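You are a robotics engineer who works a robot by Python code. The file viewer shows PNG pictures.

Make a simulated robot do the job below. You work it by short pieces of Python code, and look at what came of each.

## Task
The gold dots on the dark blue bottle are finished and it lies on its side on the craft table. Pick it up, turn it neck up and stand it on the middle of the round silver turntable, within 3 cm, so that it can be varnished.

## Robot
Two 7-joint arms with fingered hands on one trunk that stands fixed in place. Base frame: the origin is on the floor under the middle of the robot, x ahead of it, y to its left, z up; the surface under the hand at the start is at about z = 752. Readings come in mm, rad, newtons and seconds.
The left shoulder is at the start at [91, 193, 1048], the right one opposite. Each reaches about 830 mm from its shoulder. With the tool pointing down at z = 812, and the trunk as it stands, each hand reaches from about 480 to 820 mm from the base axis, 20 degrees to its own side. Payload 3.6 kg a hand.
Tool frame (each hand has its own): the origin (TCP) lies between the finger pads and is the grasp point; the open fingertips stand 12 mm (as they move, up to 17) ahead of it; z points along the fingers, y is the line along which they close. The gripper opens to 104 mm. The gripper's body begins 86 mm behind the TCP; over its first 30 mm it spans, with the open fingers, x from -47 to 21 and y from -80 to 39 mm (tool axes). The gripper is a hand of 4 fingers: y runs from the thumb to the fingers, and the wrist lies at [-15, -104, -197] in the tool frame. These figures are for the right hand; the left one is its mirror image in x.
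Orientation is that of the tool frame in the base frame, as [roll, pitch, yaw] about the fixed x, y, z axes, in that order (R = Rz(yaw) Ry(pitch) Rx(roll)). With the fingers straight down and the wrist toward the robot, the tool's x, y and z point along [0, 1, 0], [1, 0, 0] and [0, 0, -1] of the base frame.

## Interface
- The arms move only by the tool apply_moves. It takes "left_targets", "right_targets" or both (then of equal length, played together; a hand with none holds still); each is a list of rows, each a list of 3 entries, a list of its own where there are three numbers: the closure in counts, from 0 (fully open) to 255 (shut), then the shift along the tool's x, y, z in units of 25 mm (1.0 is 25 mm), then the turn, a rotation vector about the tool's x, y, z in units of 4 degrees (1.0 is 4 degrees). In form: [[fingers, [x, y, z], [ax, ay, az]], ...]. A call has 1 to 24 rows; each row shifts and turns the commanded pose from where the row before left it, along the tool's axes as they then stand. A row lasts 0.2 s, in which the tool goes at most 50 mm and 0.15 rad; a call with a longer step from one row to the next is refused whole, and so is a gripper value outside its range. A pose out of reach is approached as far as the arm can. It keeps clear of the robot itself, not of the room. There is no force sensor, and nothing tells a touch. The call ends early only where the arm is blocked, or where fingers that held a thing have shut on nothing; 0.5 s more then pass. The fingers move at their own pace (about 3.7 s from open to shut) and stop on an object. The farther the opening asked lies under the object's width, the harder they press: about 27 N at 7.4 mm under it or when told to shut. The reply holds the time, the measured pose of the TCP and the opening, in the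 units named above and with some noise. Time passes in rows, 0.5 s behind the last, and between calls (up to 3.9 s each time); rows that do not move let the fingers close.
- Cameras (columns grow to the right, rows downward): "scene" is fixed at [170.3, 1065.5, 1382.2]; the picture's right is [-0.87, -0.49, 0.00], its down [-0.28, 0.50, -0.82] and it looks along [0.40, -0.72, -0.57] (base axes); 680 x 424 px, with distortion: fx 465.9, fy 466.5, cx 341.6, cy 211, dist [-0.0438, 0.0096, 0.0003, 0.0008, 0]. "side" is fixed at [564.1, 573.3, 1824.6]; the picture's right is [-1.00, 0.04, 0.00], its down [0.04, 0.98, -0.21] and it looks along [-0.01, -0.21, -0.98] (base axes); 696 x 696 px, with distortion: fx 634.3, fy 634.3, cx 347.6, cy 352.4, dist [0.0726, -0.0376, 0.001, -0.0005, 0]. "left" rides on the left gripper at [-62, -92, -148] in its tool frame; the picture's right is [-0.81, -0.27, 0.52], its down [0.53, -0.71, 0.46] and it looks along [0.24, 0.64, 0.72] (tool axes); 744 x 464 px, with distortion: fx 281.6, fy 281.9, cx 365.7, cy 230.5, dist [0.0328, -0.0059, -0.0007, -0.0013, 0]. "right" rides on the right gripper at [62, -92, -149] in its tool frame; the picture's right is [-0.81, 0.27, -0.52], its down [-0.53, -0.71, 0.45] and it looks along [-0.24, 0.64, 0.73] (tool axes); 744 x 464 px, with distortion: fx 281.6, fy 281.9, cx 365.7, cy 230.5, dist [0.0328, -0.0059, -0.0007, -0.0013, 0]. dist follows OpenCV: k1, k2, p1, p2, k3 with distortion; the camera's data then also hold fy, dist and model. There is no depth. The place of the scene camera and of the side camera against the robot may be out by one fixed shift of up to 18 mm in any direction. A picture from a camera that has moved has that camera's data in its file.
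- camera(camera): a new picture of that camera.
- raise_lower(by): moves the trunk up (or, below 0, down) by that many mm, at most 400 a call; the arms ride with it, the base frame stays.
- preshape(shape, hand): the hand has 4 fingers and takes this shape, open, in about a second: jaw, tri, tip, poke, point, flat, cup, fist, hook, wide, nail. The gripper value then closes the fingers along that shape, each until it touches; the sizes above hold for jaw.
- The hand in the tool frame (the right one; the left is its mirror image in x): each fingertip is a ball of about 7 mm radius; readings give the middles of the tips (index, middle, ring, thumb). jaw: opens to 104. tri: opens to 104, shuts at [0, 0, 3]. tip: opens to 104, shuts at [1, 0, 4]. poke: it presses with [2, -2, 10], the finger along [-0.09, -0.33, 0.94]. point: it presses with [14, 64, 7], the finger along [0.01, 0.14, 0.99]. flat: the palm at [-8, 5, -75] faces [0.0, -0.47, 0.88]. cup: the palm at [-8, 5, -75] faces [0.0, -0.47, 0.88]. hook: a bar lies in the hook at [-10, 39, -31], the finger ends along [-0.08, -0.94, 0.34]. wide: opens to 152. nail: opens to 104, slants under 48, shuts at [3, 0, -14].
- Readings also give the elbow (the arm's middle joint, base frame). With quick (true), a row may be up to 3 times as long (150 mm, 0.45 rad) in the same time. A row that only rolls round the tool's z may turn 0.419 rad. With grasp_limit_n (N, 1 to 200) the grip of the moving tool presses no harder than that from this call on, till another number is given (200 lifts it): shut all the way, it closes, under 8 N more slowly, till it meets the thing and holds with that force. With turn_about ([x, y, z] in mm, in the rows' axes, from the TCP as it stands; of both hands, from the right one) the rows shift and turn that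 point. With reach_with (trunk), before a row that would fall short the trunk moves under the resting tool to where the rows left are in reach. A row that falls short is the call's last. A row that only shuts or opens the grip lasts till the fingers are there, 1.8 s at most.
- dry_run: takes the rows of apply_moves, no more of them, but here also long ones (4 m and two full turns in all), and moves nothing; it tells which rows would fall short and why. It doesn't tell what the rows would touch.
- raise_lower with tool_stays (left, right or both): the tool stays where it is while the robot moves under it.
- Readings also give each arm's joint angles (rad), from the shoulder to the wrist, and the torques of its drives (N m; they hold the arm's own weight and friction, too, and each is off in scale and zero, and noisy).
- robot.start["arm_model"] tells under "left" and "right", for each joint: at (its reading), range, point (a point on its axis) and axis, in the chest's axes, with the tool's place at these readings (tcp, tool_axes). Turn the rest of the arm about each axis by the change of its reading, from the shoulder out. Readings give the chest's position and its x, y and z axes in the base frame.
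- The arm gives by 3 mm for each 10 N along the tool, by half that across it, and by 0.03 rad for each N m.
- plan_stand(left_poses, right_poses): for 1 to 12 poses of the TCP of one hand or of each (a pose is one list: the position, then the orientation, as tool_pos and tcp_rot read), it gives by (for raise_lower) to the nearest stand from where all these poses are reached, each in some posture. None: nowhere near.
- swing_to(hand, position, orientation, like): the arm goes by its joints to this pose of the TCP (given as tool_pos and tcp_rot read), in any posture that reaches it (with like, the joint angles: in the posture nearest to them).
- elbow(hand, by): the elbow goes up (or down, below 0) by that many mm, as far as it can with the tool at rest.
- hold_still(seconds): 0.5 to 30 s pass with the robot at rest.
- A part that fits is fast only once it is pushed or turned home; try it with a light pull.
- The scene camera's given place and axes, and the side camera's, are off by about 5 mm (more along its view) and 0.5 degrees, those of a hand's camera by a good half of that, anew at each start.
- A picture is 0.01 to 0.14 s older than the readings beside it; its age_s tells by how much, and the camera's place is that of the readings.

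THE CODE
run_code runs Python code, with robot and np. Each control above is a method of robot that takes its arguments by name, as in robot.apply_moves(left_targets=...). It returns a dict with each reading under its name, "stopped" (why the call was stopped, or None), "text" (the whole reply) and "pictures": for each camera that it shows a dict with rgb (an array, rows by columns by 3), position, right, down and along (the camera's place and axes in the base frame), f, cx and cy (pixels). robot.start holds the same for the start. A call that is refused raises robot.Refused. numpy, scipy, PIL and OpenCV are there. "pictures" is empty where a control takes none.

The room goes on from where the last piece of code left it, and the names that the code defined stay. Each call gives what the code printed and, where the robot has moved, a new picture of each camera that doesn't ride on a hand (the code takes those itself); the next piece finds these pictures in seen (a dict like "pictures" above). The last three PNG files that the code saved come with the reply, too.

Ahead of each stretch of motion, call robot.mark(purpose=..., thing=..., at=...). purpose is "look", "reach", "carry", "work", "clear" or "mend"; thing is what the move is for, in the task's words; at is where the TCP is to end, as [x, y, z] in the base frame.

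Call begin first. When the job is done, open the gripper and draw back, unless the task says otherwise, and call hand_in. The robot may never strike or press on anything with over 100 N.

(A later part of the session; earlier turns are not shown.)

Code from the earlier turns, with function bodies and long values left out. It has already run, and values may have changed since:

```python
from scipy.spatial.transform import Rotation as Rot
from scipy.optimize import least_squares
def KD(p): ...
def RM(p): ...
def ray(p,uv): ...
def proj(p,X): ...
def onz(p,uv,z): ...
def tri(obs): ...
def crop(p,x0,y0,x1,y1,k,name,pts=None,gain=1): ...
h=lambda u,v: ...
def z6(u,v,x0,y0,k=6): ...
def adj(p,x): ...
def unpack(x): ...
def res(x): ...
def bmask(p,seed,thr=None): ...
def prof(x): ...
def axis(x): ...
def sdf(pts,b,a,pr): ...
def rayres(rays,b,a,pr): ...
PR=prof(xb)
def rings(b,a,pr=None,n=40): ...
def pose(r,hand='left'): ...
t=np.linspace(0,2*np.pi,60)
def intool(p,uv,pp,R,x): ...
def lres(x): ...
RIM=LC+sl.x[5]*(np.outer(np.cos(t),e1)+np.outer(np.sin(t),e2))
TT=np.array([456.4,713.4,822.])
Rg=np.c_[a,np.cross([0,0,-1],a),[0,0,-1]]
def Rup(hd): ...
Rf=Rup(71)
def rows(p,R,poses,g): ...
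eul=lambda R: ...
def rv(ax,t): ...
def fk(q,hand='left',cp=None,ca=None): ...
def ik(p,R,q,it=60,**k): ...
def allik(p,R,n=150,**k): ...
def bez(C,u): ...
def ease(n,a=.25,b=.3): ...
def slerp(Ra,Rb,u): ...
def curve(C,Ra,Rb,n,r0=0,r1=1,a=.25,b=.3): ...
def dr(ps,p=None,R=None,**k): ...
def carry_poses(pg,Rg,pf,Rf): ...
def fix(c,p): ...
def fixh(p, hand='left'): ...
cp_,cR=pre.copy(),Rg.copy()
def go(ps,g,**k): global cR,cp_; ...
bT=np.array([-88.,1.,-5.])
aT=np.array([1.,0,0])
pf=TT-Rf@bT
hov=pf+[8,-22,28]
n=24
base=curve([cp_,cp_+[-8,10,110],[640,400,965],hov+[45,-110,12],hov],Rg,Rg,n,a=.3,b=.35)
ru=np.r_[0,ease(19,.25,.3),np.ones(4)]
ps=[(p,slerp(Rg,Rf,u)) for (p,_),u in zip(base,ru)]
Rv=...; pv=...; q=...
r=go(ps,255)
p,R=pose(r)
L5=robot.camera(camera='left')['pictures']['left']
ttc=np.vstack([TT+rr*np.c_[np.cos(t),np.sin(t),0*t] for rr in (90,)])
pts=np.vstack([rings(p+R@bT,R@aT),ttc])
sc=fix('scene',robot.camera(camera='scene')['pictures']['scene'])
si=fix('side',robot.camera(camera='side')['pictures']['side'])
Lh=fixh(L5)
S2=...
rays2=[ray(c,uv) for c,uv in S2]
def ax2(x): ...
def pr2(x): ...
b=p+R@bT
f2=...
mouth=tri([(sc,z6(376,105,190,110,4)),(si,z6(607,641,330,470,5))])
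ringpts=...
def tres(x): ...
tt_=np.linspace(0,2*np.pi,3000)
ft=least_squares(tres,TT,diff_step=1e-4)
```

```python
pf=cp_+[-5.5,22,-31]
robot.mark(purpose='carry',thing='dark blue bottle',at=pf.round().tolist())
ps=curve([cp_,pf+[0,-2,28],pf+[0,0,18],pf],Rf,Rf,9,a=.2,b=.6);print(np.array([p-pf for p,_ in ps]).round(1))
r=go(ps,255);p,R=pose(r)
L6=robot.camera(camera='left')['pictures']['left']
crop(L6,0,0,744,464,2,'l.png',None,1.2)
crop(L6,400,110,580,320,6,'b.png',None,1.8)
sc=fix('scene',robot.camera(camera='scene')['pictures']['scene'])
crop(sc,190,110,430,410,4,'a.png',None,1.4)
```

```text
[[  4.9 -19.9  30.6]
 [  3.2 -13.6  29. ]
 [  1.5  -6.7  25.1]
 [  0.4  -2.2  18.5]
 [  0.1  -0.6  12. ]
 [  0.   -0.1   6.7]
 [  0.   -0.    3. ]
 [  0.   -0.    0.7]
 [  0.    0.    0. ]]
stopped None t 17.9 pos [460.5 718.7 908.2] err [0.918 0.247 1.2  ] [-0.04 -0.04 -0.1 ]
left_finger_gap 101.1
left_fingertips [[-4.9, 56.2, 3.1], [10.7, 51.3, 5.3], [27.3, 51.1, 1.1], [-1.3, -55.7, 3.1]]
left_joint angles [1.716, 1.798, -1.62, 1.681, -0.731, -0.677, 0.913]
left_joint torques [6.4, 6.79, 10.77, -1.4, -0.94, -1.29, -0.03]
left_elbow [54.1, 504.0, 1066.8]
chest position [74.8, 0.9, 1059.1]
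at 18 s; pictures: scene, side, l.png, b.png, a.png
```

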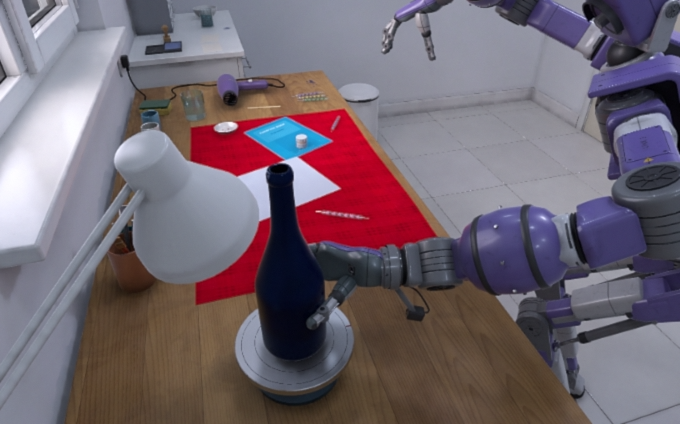

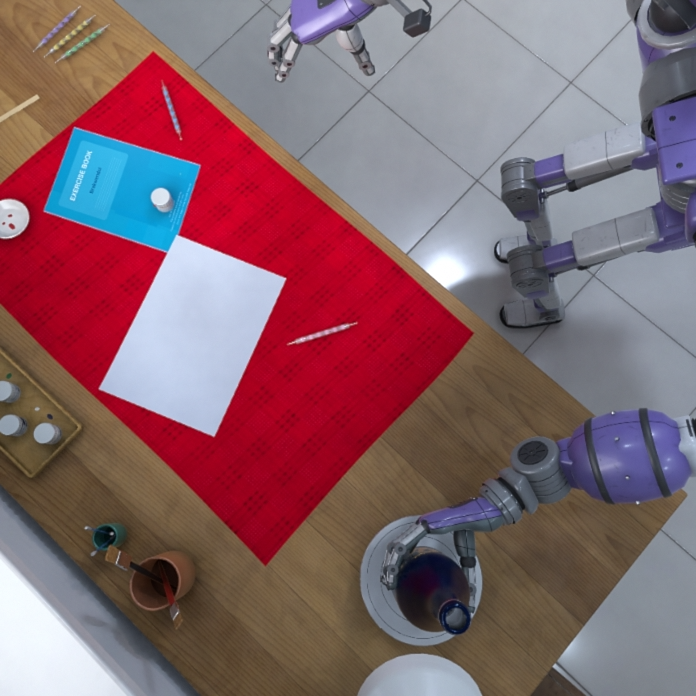

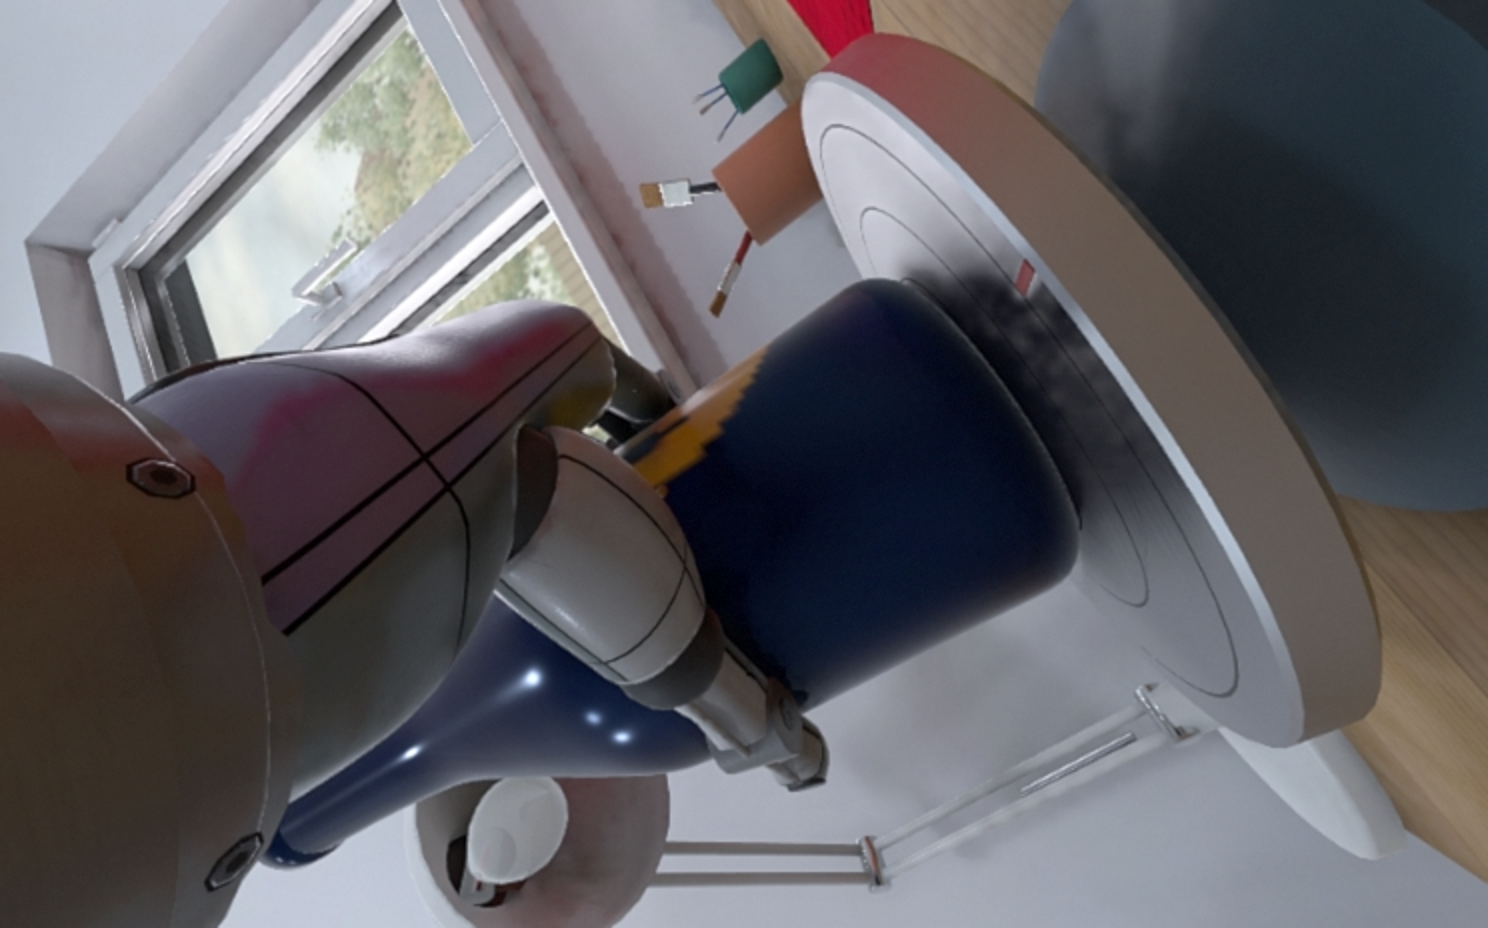

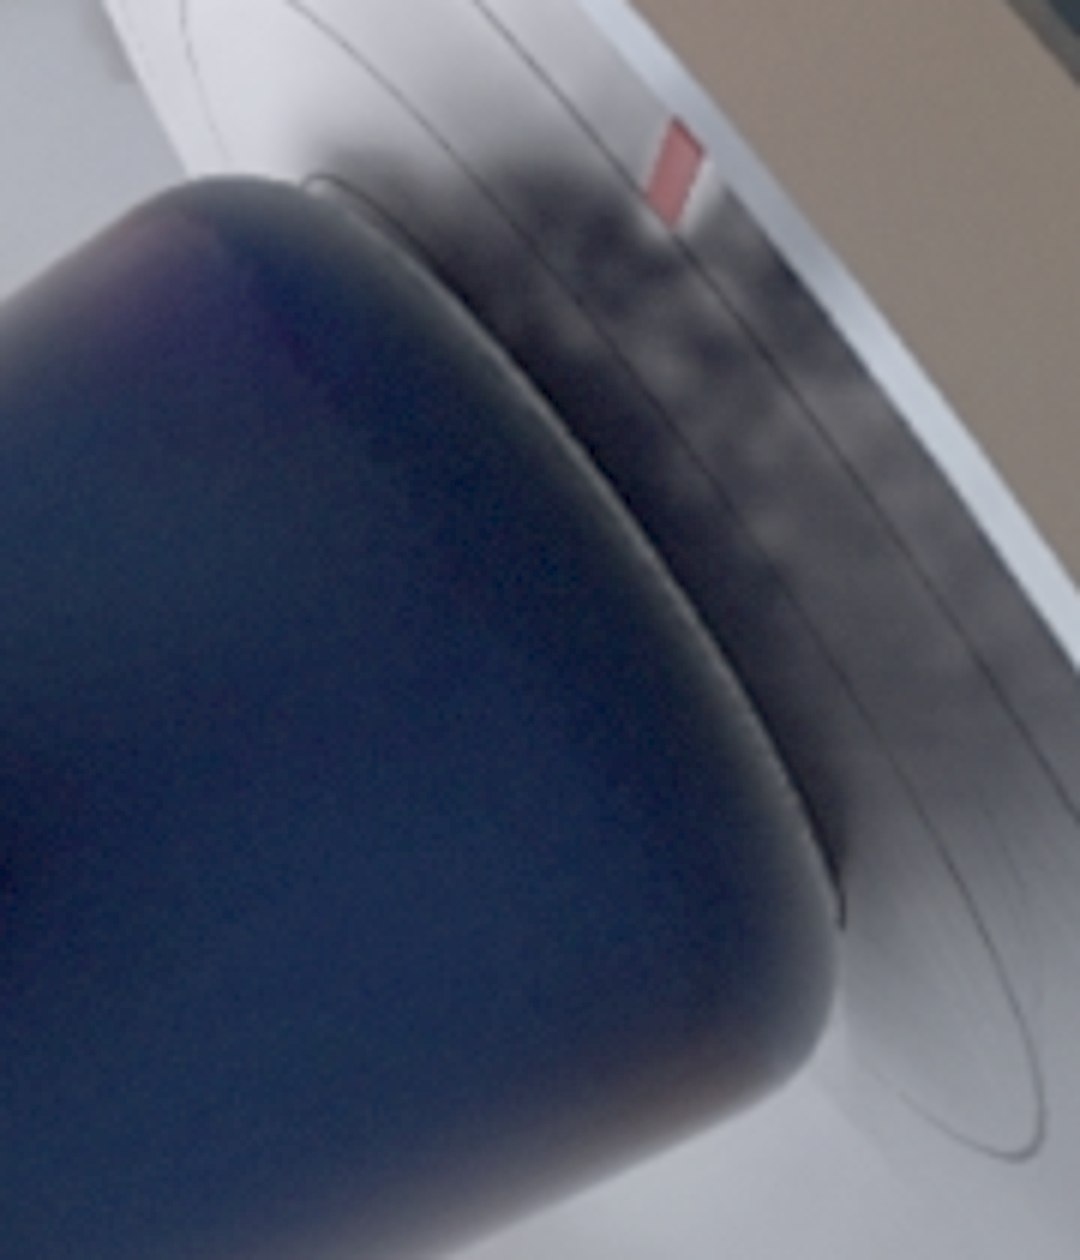

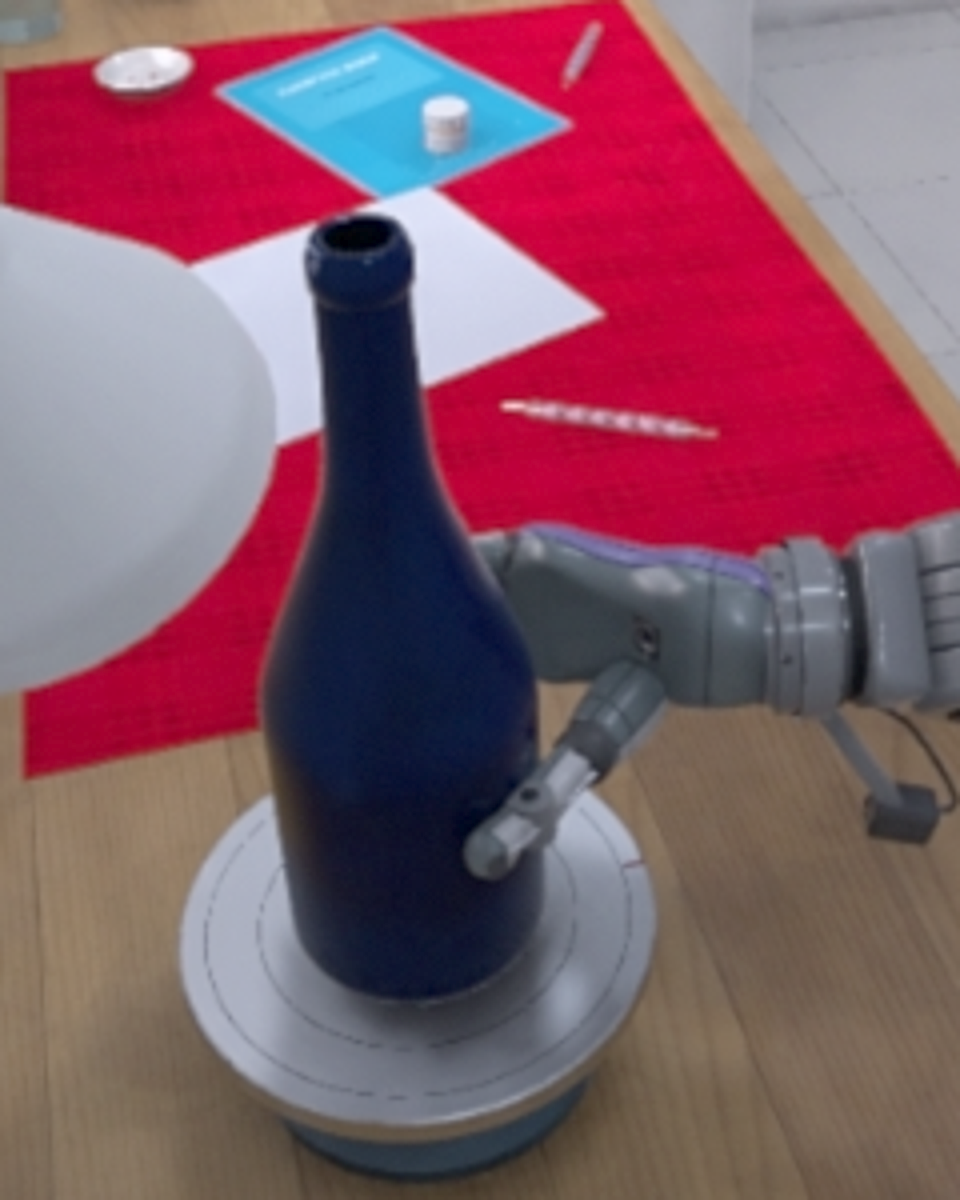

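```python
back=pf-Rf[:,2]*170+[0,0,45]
ps=curve([pf,pf-Rf[:,2]*70,pf-Rf[:,2]*120+[0,0,10],back],Rf,Rf,9,a=.45,b=.3)
msg=robot.dry_run(left_targets=rows(cp_,cR,ps,20))['text'];print(msg)
robot.mark(purpose='clear',thing='dark blue bottle',at=back.round().tolist())
r=go([(pf,Rf)],25)
if r['left_finger_gap']>122 and 'every row' in msg:
    r=go(ps,[25]*9)
L7=robot.camera(camera='left')['pictures']['left']
crop(L7,0,0,744,464,2,'l.png',None,1.2)
sc=fix('scene',robot.camera(camera='scene')['pictures']['scene']);si=fix('side',robot.camera(camera='side')['pictures']['side'])
pts=rings(TT,np.array([0,0,1.]))
crop(sc,190,110,430,410,4,'a.png',proj(sc,pts),1.4)
crop(si,330,470,560,696,5,'b.png',proj(si,pts),1.4)
```

```text
every row is in reach
left fingertips at the last pose, as now bent (base frame): [[459.0, 542.0, 947.0], [454.0, 546.0, 964.0], [453.0, 542.0, 980.0], [352.0, 579.0, 952.0]]
stopped None t 19.4 pos [460.4 718.7 907.4] err [0.818 0.247 0.4  ] [ 0.08 -0.16  0.01]
left_finger_gap 137.0
left_fingertips [[-5.8, 75.0, -7.9], [10.8, 75.8, -5.8], [26.4, 74.7, -10.1], [0.6, -75.9, -7.8]]
left_joint angles [1.714, 1.799, -1.623, 1.682, -0.735, -0.681, 0.918]
left_joint torques [5.35, 6.31, 8.79, -1.56, -0.43, -0.81, 0.12]
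left_elbow [54.1, 504.0, 1066.8]
chest position [74.3, -0.2, 1060.2]
stopped None t 21.6 pos [406.1 556.  951.6] err [ 1.864 -1.715 -0.4  ] [ 0.08 -0.16  0.01]
left_finger_gap 136.9
left_fingertips [[-5.8, 75.0, -7.9], [10.8, 75.8, -5.8], [27.3, 76.4, -10.3], [0.6, -75.9, -7.8]]
left_joint angles [1.691, 2.009, -1.564, 2.402, -0.45, -1.089, 0.515]
left_joint torques [1.79, 4.68, 7.56, -0.66, -1.17, -0.6, 0.14]
left_elbow [-1.1, 488.3, 1100.5]
chest position [74.2, -0.3, 1060.4]
at 22 s; pictures: scene, side, l.png, a.png, b.png
```

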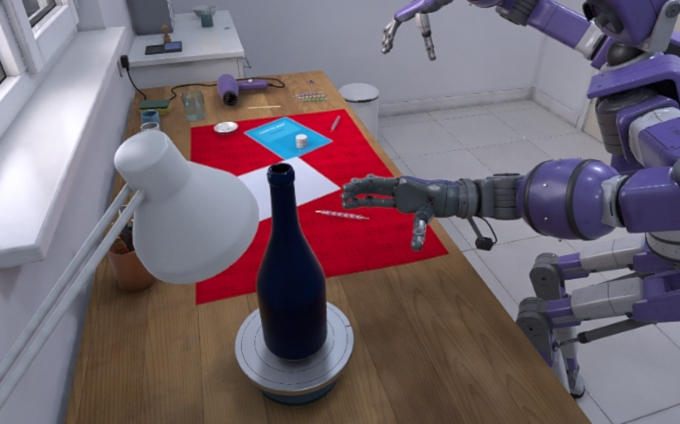

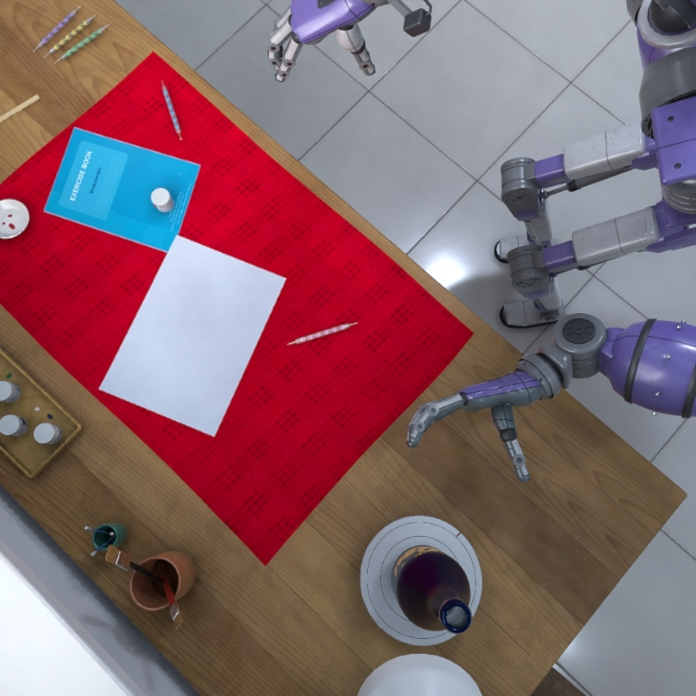

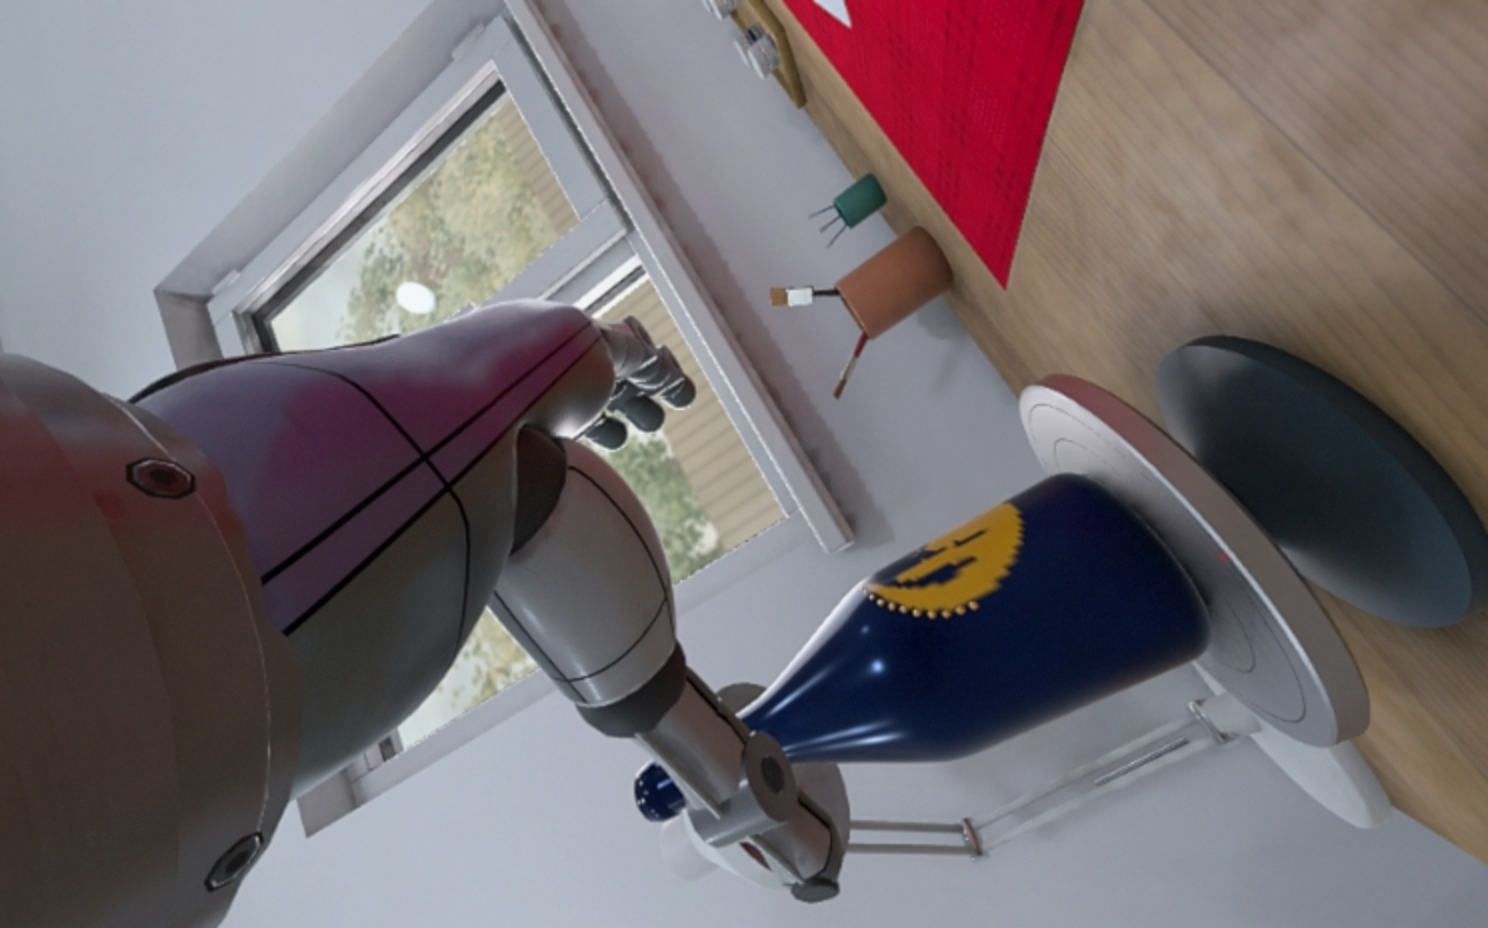

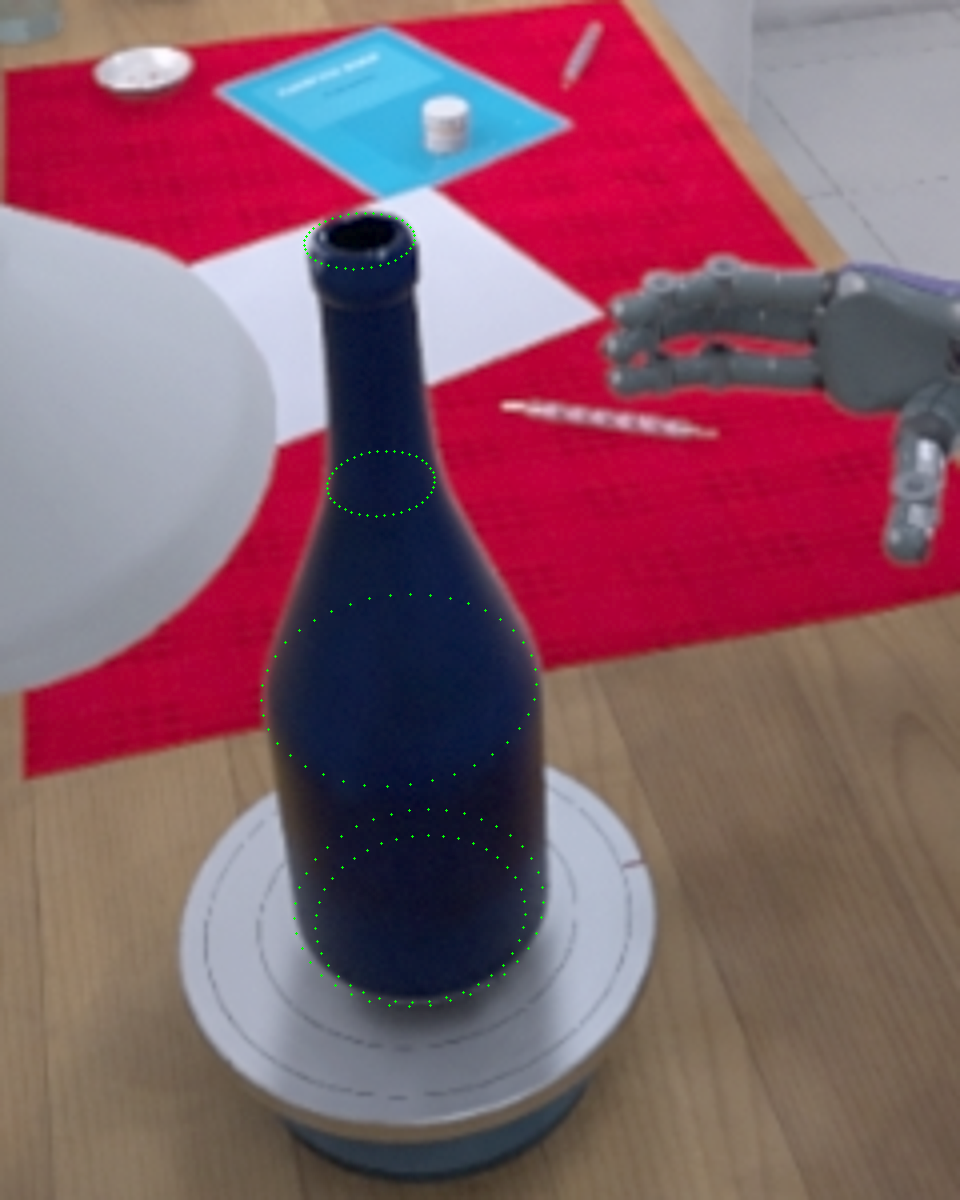

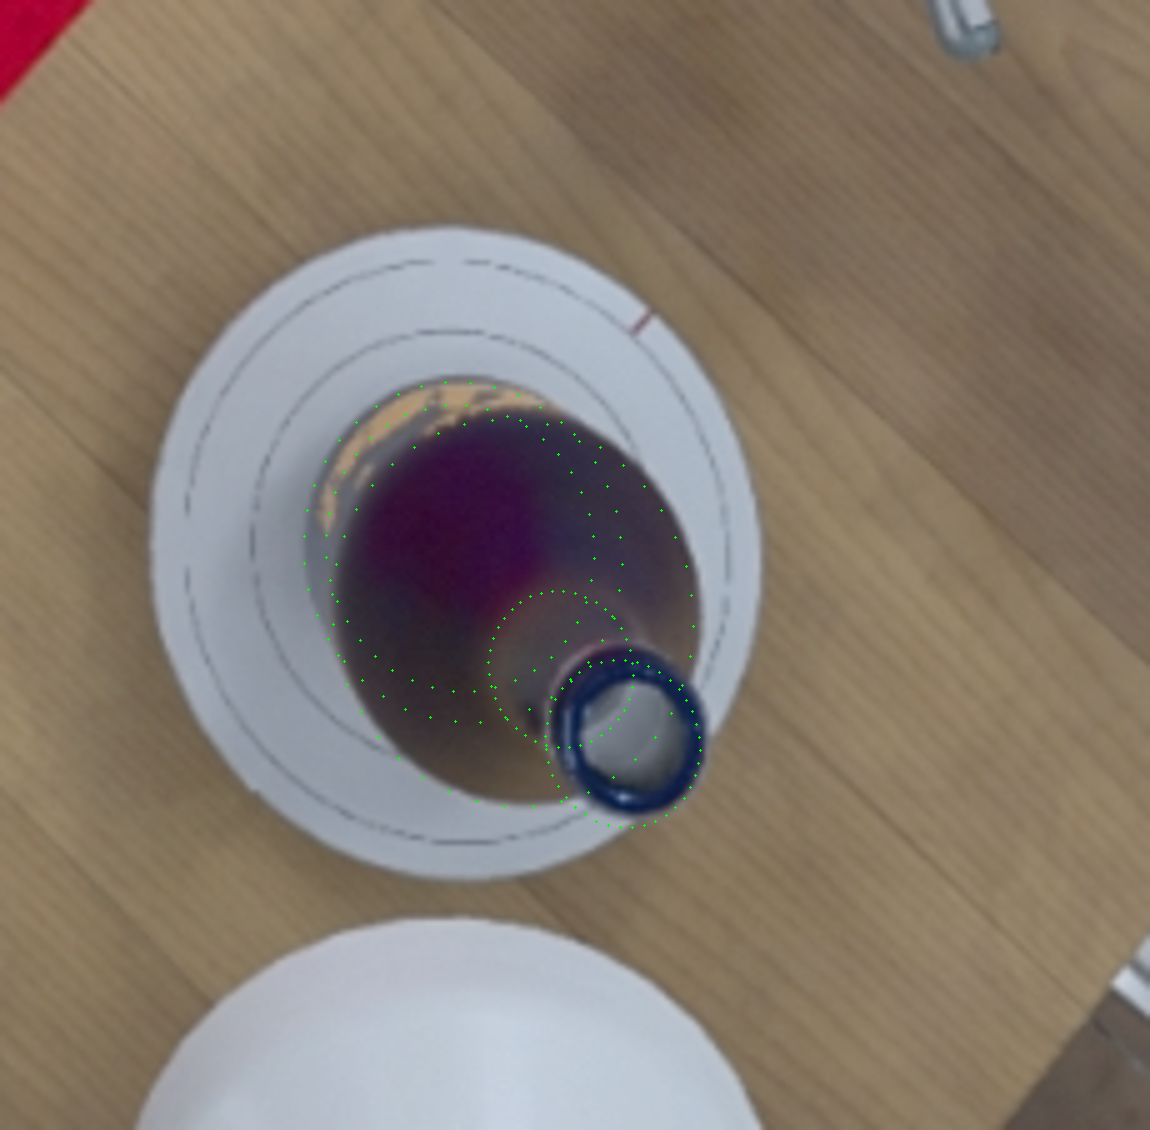

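Request:
hand_in()

```text
Handed in.
```

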